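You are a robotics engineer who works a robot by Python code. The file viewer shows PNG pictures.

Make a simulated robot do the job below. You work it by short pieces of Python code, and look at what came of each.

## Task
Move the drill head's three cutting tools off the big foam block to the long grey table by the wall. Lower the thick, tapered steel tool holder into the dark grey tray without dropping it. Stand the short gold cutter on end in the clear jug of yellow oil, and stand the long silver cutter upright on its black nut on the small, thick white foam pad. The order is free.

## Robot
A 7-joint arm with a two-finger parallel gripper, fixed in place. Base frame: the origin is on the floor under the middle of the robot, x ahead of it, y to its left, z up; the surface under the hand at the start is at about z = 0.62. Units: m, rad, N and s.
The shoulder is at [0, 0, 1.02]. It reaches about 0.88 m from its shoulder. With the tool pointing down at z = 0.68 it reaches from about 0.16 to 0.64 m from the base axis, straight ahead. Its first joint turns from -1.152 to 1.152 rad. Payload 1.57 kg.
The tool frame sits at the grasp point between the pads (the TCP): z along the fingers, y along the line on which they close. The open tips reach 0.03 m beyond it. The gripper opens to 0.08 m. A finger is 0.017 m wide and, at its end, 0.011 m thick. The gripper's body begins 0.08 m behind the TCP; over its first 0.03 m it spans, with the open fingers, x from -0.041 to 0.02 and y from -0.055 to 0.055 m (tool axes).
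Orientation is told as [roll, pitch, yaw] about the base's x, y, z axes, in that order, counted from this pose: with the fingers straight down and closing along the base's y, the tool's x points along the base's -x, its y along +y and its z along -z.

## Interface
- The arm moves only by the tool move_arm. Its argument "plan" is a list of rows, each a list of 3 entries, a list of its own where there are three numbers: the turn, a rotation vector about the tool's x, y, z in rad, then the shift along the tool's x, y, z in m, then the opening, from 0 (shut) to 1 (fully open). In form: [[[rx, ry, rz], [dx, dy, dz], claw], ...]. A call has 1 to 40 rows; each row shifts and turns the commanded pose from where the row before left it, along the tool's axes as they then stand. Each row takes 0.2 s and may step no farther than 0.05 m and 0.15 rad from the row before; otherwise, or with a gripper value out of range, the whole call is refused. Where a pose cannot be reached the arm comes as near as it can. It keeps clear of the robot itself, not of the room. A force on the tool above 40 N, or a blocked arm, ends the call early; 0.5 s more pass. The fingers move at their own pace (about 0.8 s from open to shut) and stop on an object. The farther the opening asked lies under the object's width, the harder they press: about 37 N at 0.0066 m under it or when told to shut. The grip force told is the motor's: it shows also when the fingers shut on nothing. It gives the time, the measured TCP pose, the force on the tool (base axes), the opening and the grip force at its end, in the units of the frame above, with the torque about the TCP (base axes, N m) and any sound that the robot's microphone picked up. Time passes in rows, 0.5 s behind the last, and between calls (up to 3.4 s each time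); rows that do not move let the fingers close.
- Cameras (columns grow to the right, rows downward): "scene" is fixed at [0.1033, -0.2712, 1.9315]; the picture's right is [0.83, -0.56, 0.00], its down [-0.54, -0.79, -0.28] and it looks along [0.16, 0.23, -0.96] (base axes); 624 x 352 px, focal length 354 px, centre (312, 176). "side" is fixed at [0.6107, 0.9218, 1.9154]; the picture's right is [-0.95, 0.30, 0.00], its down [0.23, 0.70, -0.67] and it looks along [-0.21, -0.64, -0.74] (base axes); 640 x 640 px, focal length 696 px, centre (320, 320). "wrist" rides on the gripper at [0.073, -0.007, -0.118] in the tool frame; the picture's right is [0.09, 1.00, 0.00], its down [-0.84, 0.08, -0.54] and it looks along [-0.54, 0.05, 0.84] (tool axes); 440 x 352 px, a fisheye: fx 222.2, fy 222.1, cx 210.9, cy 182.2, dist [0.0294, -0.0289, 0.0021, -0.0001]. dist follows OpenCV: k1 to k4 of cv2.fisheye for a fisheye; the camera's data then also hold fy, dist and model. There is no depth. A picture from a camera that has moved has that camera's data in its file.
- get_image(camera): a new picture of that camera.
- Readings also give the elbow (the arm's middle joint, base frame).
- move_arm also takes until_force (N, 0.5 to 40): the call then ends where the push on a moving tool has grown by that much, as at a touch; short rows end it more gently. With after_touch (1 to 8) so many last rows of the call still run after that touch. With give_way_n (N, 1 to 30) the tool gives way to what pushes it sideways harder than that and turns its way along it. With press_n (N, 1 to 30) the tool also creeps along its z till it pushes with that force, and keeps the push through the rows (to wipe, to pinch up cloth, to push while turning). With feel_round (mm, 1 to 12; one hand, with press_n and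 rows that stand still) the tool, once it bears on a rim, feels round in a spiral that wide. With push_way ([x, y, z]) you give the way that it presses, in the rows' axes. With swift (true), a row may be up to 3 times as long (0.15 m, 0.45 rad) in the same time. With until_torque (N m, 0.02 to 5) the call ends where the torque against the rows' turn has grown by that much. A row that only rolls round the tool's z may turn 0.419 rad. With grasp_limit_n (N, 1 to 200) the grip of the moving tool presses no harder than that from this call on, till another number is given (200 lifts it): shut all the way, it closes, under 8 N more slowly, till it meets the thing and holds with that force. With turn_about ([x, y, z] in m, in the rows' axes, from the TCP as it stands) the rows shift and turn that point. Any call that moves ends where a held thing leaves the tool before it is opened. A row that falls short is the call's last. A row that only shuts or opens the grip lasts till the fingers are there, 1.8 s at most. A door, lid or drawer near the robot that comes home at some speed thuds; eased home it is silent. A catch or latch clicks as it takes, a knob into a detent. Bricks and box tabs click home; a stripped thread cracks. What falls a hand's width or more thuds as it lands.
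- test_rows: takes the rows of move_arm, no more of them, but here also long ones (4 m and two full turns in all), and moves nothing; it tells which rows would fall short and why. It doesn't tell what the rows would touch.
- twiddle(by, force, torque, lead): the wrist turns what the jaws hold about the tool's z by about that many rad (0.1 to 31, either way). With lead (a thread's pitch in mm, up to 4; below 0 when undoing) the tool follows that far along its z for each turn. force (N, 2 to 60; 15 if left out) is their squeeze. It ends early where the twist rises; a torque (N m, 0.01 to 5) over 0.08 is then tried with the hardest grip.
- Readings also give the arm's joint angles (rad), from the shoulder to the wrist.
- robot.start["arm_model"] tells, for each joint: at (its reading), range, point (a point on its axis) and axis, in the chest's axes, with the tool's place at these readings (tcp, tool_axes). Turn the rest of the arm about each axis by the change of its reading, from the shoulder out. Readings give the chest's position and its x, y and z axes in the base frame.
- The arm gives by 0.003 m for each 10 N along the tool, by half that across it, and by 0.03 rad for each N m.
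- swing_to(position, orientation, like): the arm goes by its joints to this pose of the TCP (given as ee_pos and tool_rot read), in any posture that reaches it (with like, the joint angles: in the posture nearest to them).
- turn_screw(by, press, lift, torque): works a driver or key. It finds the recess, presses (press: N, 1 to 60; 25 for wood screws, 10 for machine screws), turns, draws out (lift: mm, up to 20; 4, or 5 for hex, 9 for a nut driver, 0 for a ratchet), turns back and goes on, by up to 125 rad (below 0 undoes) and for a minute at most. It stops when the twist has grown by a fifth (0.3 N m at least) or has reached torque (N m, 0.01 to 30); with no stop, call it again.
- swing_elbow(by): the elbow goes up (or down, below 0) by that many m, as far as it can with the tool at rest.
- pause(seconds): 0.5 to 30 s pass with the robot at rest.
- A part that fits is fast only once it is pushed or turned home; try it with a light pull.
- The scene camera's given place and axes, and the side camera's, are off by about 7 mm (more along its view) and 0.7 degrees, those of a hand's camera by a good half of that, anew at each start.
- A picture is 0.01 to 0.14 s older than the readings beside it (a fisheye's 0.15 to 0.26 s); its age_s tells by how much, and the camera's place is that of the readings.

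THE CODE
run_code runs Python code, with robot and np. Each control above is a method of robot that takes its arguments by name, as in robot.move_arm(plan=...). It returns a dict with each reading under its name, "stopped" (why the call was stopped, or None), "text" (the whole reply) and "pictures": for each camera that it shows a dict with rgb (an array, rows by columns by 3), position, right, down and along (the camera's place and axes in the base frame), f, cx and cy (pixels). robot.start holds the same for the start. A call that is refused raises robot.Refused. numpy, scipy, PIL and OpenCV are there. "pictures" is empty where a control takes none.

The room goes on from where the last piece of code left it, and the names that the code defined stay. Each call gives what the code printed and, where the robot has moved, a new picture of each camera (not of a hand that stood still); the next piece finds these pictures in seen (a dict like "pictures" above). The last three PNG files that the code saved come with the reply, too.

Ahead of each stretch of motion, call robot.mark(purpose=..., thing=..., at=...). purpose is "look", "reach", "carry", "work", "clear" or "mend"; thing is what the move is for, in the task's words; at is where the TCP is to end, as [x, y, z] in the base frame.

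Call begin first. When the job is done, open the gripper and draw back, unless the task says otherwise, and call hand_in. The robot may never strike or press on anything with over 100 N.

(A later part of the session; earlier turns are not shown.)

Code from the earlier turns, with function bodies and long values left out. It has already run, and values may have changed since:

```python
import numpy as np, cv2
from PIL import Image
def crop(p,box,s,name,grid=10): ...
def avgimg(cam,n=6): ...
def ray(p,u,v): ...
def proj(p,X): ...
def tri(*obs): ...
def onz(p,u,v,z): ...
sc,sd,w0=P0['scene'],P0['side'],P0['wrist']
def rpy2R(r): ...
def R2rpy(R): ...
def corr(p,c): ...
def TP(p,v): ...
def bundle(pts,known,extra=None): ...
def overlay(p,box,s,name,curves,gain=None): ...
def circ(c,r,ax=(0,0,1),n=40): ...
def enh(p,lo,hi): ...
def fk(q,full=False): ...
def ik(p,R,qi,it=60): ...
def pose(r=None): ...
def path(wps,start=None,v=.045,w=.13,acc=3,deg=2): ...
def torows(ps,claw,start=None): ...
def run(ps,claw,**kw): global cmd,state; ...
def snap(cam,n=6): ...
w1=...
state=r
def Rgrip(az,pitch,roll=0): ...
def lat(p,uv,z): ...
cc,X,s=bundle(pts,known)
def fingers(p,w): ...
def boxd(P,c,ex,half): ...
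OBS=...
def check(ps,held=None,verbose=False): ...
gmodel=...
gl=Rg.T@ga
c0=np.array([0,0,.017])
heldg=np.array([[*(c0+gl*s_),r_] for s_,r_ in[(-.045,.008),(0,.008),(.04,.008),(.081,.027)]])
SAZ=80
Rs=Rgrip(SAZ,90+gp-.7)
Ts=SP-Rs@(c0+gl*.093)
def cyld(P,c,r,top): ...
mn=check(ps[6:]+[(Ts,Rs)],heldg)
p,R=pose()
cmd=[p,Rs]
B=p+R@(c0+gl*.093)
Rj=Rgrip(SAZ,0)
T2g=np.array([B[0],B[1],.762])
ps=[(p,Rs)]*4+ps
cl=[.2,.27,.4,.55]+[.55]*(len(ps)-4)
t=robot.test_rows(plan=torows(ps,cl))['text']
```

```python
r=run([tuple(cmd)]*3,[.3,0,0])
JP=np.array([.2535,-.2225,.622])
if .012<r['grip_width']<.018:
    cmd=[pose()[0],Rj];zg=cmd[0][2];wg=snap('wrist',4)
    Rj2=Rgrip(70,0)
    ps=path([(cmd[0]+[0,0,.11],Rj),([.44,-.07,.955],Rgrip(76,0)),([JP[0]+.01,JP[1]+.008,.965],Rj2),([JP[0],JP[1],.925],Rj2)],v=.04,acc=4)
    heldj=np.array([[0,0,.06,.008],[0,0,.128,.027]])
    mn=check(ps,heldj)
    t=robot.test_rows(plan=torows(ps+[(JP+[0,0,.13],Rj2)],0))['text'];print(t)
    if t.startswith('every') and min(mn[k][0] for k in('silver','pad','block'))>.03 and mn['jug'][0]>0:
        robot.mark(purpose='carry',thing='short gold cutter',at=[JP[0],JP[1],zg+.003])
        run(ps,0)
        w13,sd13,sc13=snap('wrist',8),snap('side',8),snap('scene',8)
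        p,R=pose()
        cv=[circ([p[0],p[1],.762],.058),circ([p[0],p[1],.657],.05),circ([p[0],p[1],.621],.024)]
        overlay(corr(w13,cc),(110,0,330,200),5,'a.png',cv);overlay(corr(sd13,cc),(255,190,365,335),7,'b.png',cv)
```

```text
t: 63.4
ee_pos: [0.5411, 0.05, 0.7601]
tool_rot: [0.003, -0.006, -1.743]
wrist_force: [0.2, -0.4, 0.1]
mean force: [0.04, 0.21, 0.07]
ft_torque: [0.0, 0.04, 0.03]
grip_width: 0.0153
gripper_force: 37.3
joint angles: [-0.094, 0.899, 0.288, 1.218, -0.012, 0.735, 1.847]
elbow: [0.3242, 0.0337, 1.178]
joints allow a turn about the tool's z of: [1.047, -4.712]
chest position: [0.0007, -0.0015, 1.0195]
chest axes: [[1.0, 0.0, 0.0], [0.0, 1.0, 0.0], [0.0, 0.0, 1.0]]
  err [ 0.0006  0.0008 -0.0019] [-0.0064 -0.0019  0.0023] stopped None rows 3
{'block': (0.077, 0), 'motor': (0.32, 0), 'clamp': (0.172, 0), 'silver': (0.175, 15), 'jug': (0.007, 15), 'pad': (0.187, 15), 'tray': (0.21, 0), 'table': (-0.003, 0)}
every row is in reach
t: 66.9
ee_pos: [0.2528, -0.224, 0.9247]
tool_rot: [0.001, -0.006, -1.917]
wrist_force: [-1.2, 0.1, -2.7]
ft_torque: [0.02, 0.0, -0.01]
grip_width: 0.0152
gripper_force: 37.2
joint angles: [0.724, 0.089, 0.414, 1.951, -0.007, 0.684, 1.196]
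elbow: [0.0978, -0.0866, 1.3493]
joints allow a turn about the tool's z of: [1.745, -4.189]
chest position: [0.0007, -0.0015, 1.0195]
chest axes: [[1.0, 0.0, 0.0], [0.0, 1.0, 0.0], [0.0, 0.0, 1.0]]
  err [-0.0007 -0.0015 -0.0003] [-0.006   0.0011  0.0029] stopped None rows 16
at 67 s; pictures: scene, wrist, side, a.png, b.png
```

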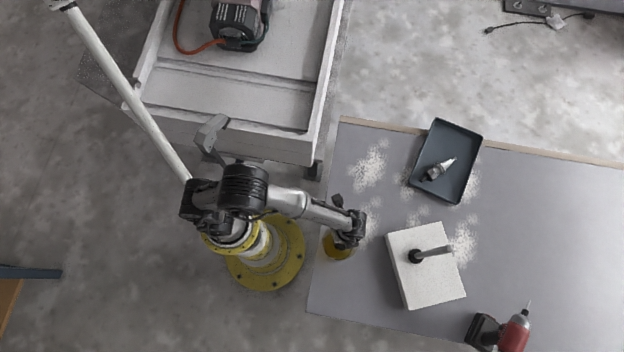

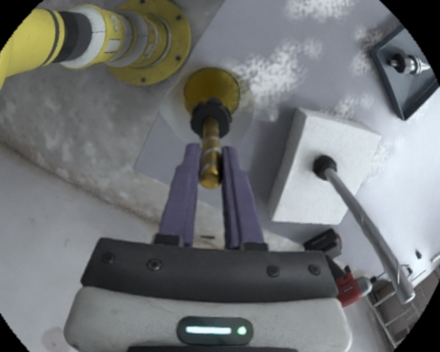

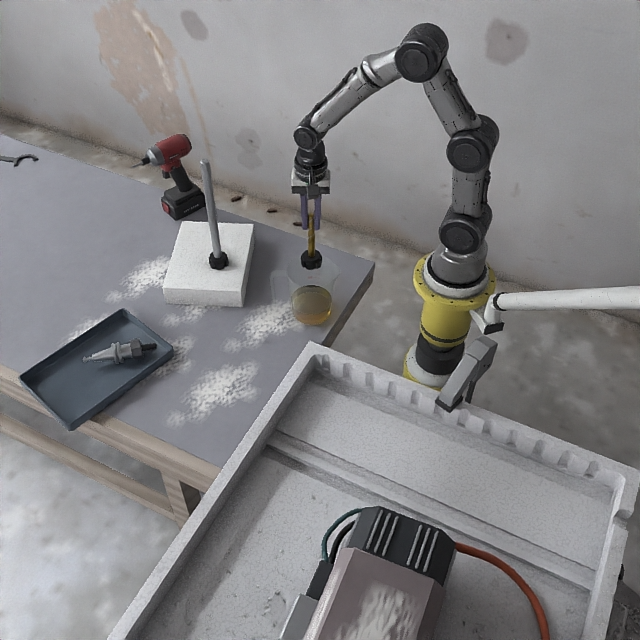

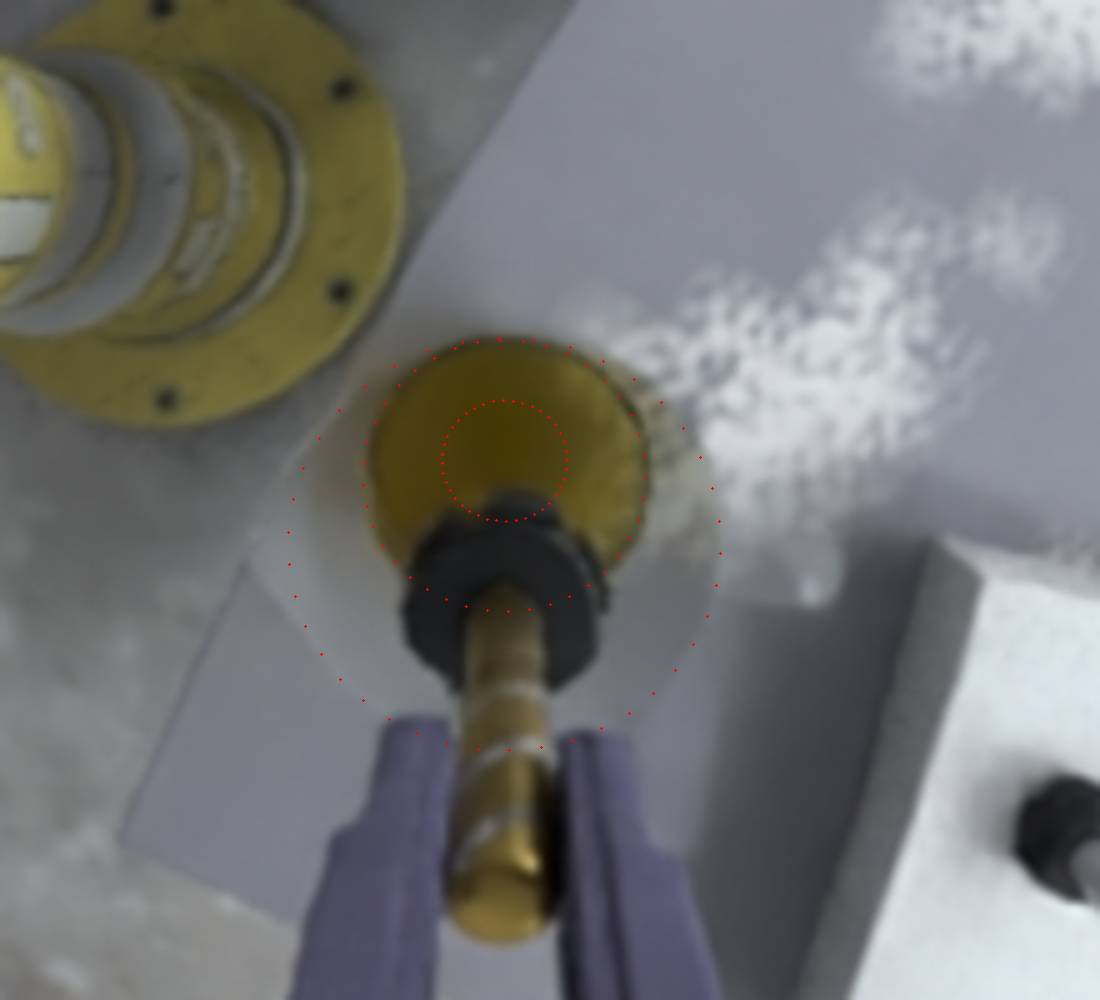

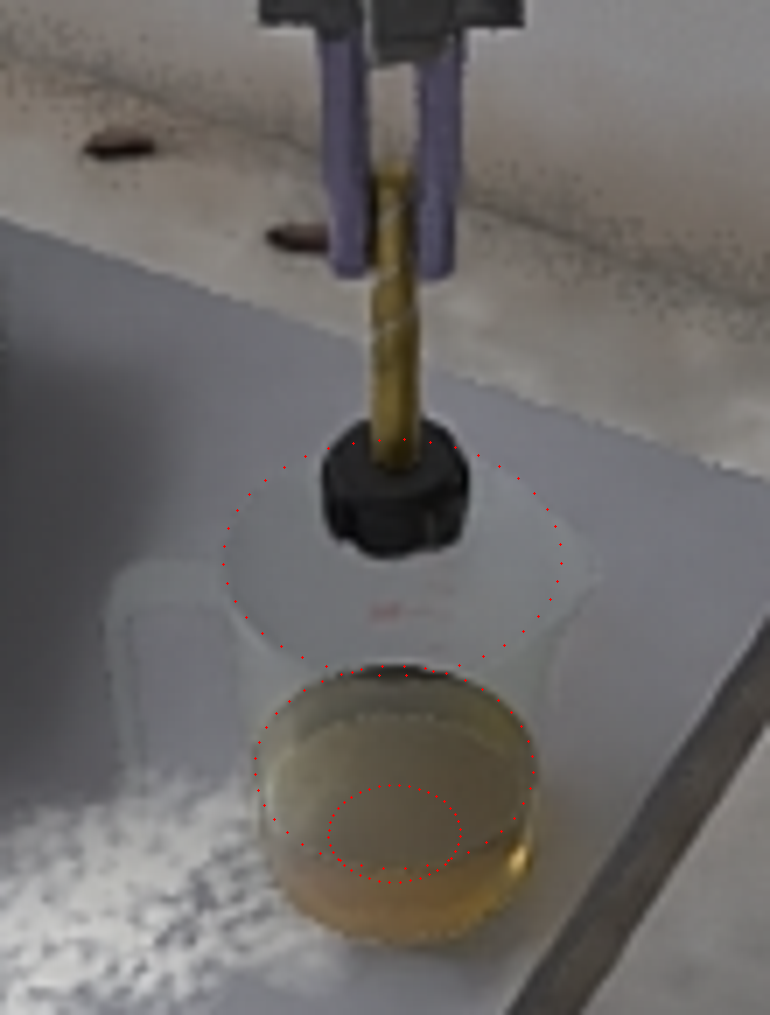

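```python
p=np.array([.2535,-.2228,.80])
r=run(path([(p,Rj2)],v=.025,acc=3),0)
if not r['stopped']:
    ps=[(p-[0,0,d],Rj2) for d in np.r_[.005,.01,.015,.02,.024,np.arange(.027,.047,.0015)]]
    r=run(ps,0,until_force=3.5)
    crop(snap('wrist'),(90,40,330,280),4,'a.png');crop(snap('side'),(255,190,365,335),7,'b.png')
```

```text
t: 68.8
ee_pos: [0.2524, -0.2224, 0.8007]
tool_rot: [-0.001, -0.006, -1.917]
wrist_force: [0.5, 0.0, -1.5]
ft_torque: [-0.01, 0.01, 0.01]
grip_width: 0.0152
gripper_force: 37.2
joint angles: [0.719, 0.298, 0.607, 1.913, -0.014, 0.321, 1.21]
elbow: [0.1624, -0.1447, 1.2894]
joints allow a turn about the tool's z of: [1.745, -4.189]
chest position: [0.0007, -0.0015, 1.0195]
chest axes: [[1.0, 0.0, 0.0], [0.0, 1.0, 0.0], [0.0, 0.0, 1.0]]
  err [-0.0011  0.0004  0.0007] [-0.0053  0.003   0.0029] stopped None rows 8
t: 72.2
ee_pos: [0.2519, -0.2248, 0.7655]
tool_rot: [-0.001, -0.006, -1.917]
wrist_force: [0.8, 0.0, -1.8]
ft_torque: [-0.01, 0.03, 0.0]
grip_width: 0.0152
gripper_force: 36.9
joint angles: [0.723, 0.375, 0.658, 1.876, -0.017, 0.23, 1.211]
elbow: [0.1831, -0.1601, 1.2616]
joints allow a turn about the tool's z of: [1.745, -4.189]
chest position: [0.0007, -0.0015, 1.0195]
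chest axes: [[1.0, 0.0, 0.0], [0.0, 1.0, 0.0], [0.0, 0.0, 1.0]]
stopped in row 14: the force on the tool changed by as much as was asked; the commanded pose now lies on the row's line, as far along as the tool got
  err [-0.0016 -0.002   0.012 ] [-0.0053  0.003   0.0029] stopped stopped in row 14: the force on the tool changed by as much as was asked; the commanded pose now lies on the row's line, as far along as the tool got rows 19
at 72 s; pictures: scene, wrist, side, a.png, b.png
```

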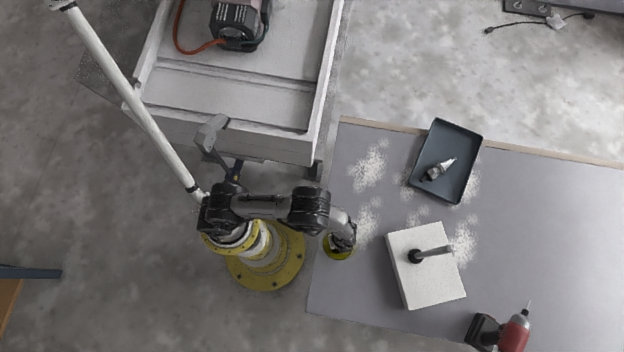

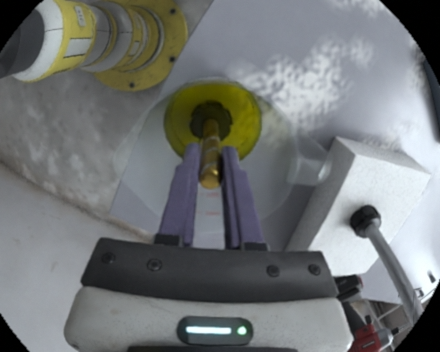

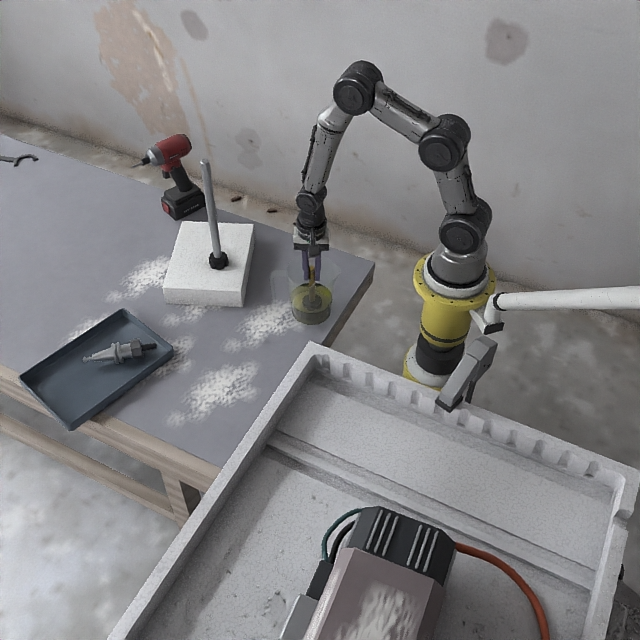

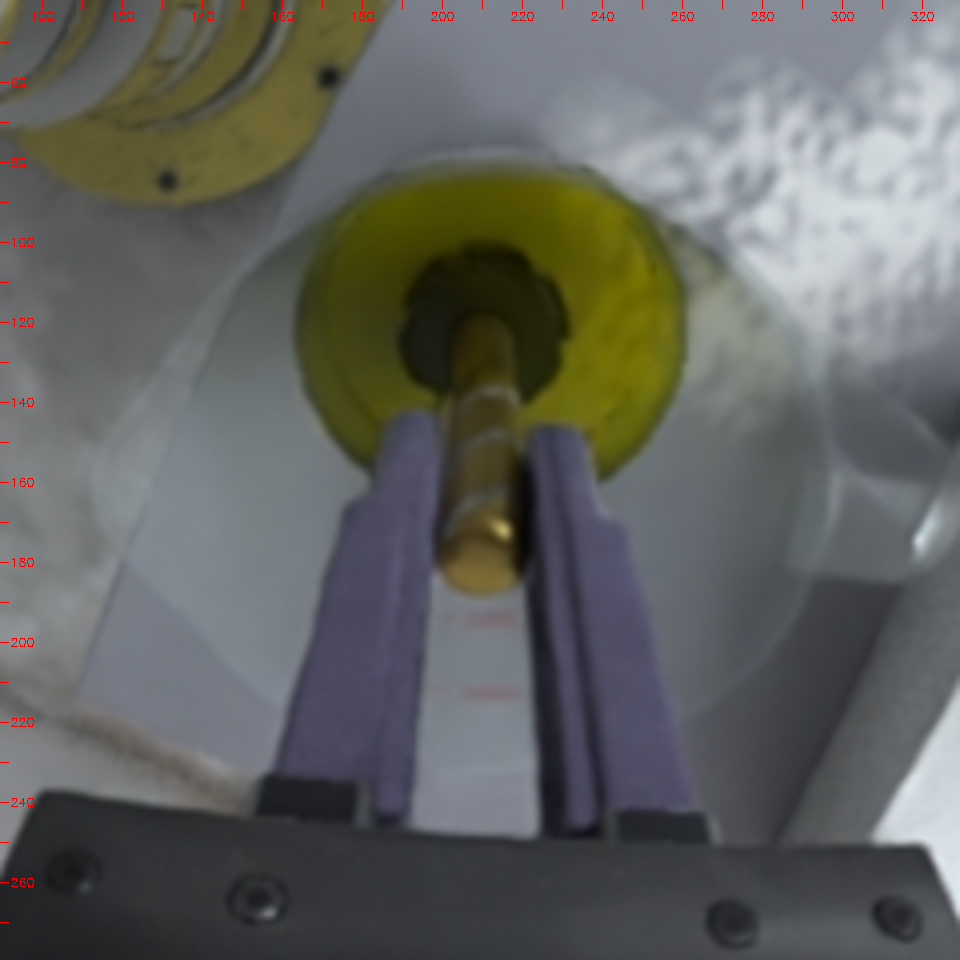

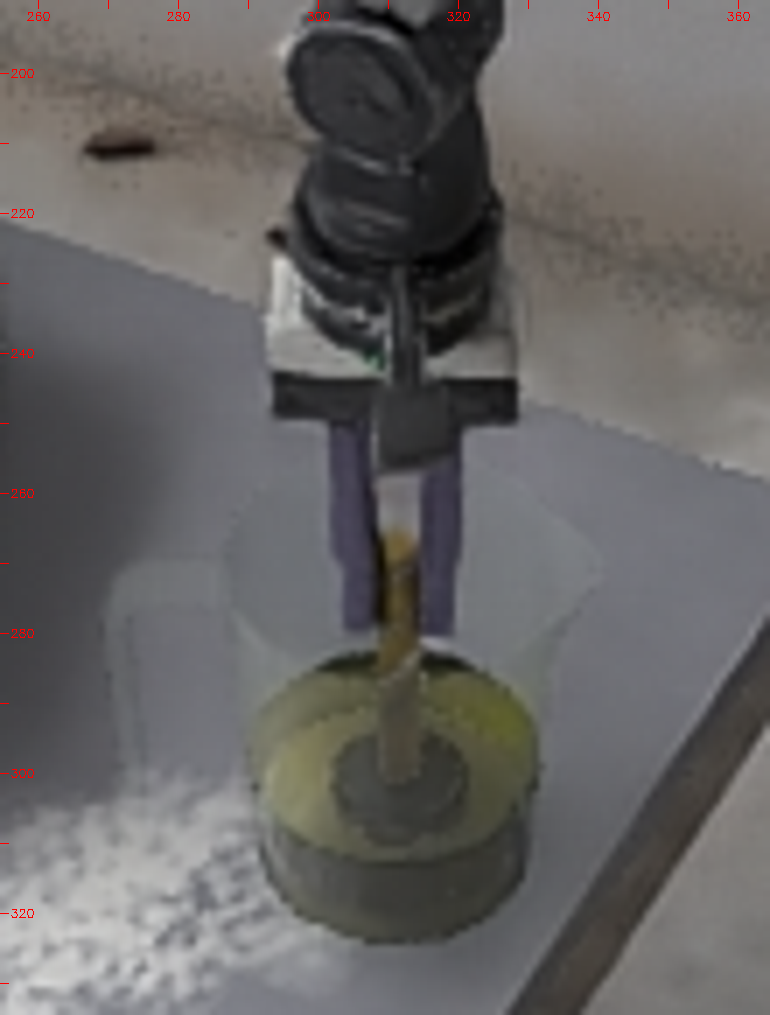

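```python
p,R=pose();cmd=[p,Rj2]
end=p+[0,0,.21]
robot.mark(purpose='clear',thing='short gold cutter',at=end.tolist())
up=path([(end,Rj2)],v=.04,acc=3)
r=run([(p,Rj2)]*4+up,[.2,.27,.4,.5]+[.5 if q[2]<.86 else 1 for q,_ in up])
wf,sdf,scf=snap('wrist',8),snap('side',8),snap('scene',8)
crop(sdf,(0,130,390,450),3,'a.png');crop(wf,(100,0,440,330),3,'b.png')
d=np.abs(sdf['rgb'].astype(int)-sd['rgb'].astype(int)).max(2);d2=np.abs(scf['rgb'].astype(int)-sc['rgb'].astype(int)).max(2)
Image.fromarray(np.clip(np.vstack([d[:,:624],d2])*4,0,255).astype(np.uint8)).save('c.png')
```

```text
t: 75.3
ee_pos: [0.2517, -0.2243, 0.9746]
tool_rot: [0.002, -0.006, -1.917]
wrist_force: [0.1, -0.2, -0.8]
ft_torque: [0.0, 0.01, 0.0]
grip_width: 0.08
gripper_force: 0.1
joint angles: [0.724, 0.023, 0.353, 1.915, -0.005, 0.846, 1.196]
elbow: [0.0747, -0.0687, 1.3662]
joints allow a turn about the tool's z of: [1.745, -4.189]
chest position: [0.0007, -0.0015, 1.0195]
chest axes: [[1.0, 0.0, 0.0], [0.0, 1.0, 0.0], [0.0, 0.0, 1.0]]
  err [-0.0002  0.0005 -0.0009] [-0.0063  0.0002  0.0029] stopped None rows 12
at 75 s; pictures: scene, wrist, side, a.png, b.png, c.png
```

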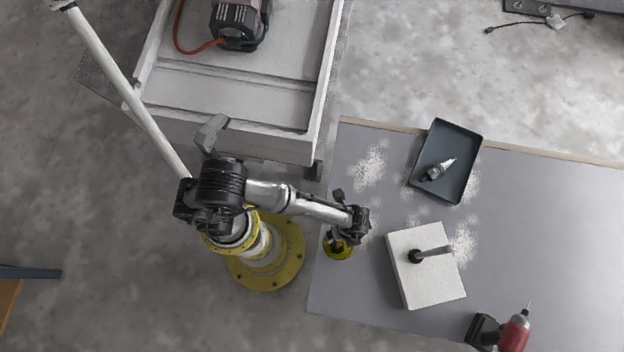

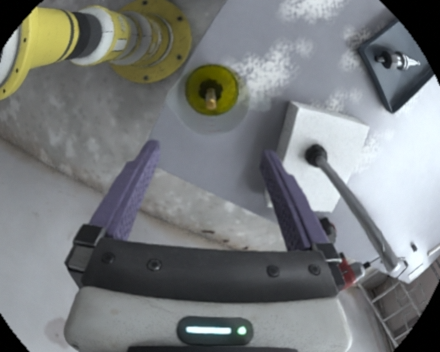

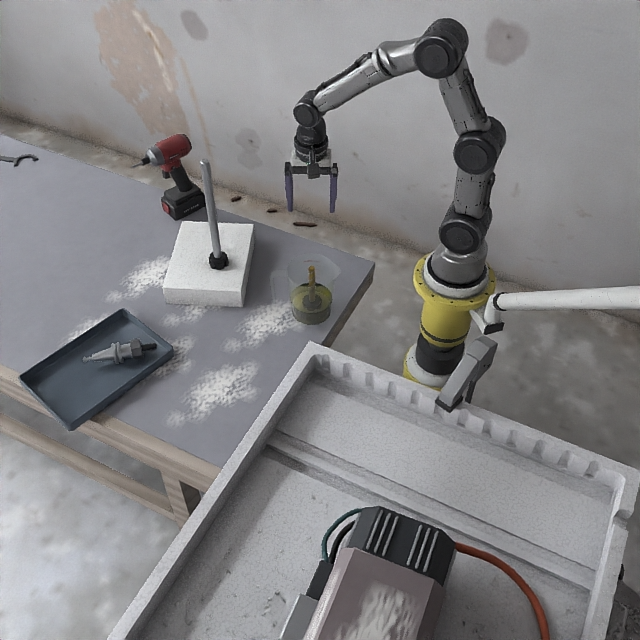

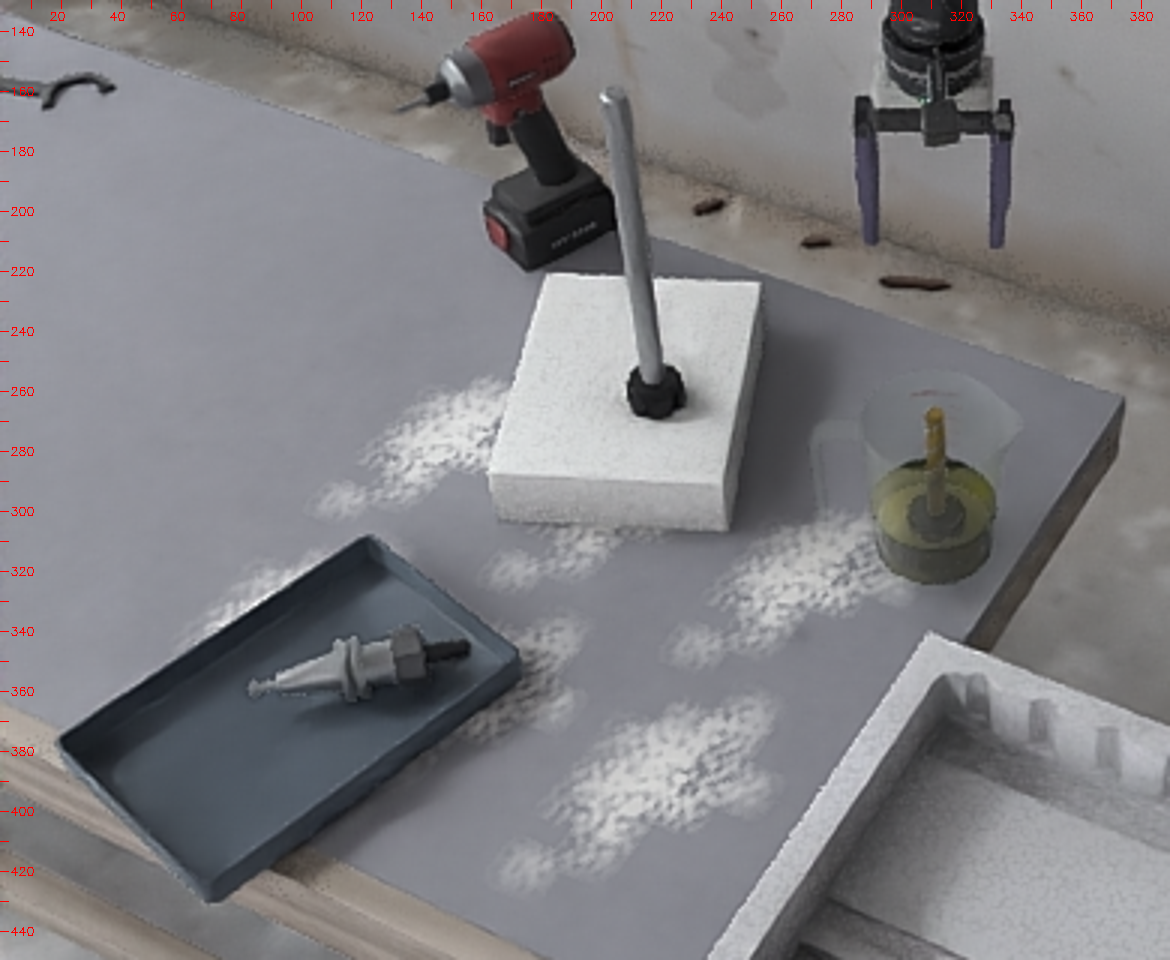

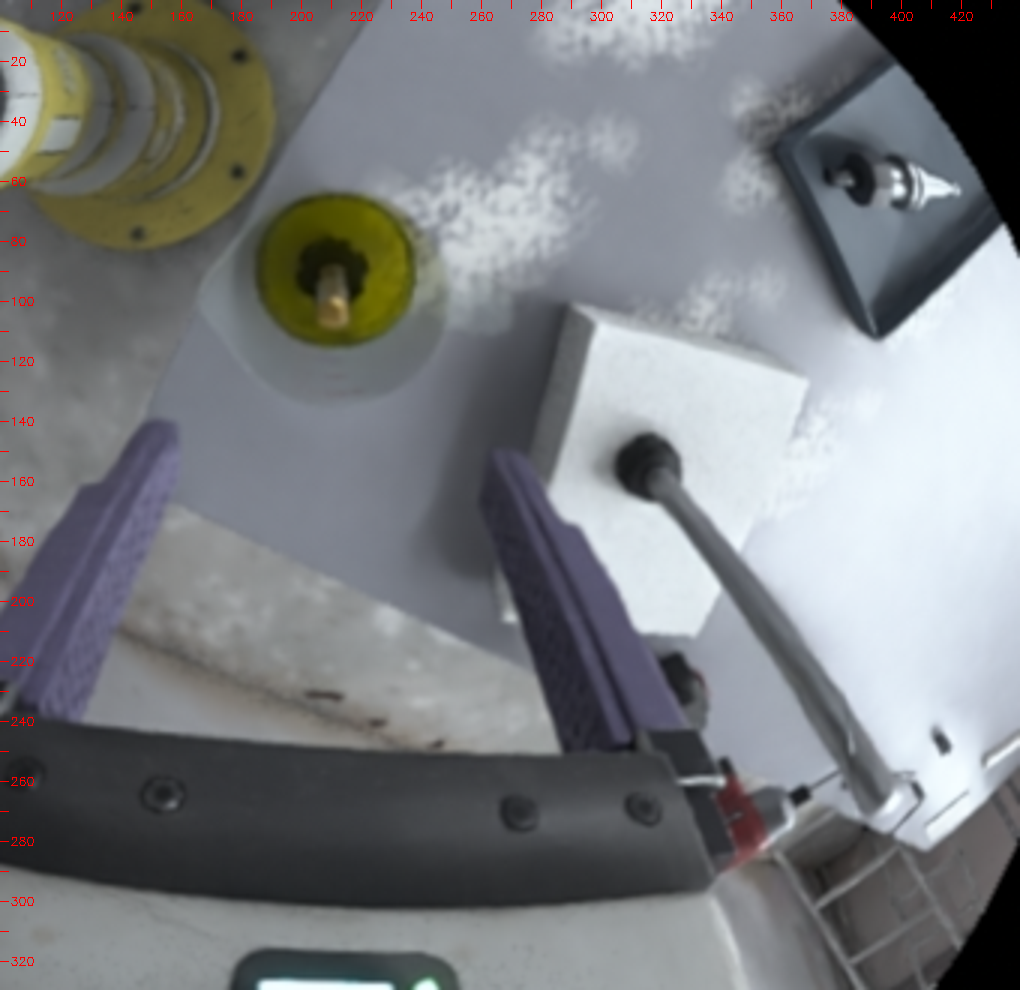

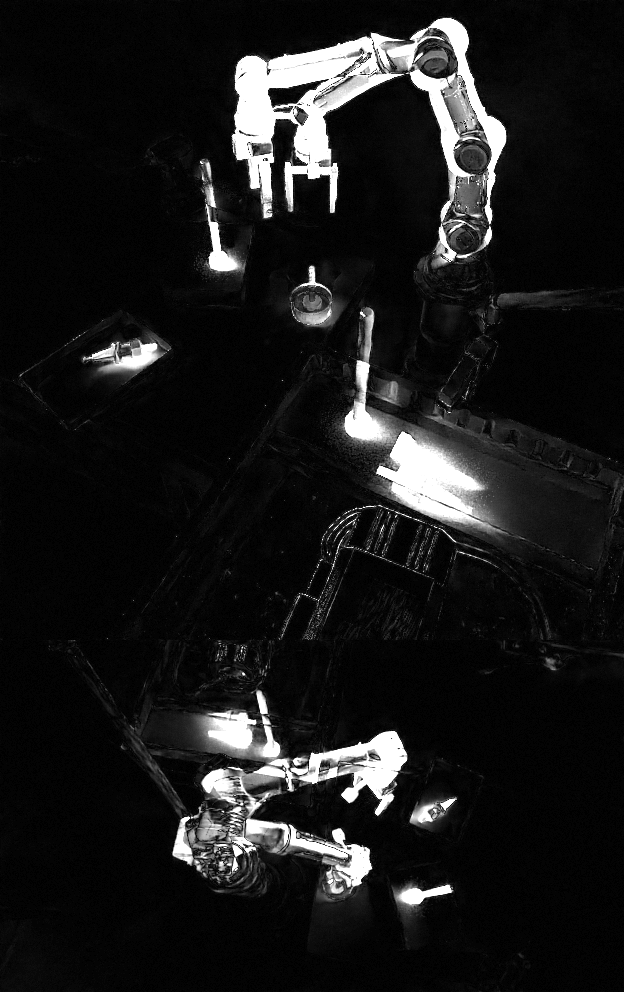

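Request:
hand_in()

```text
Handed in.
```

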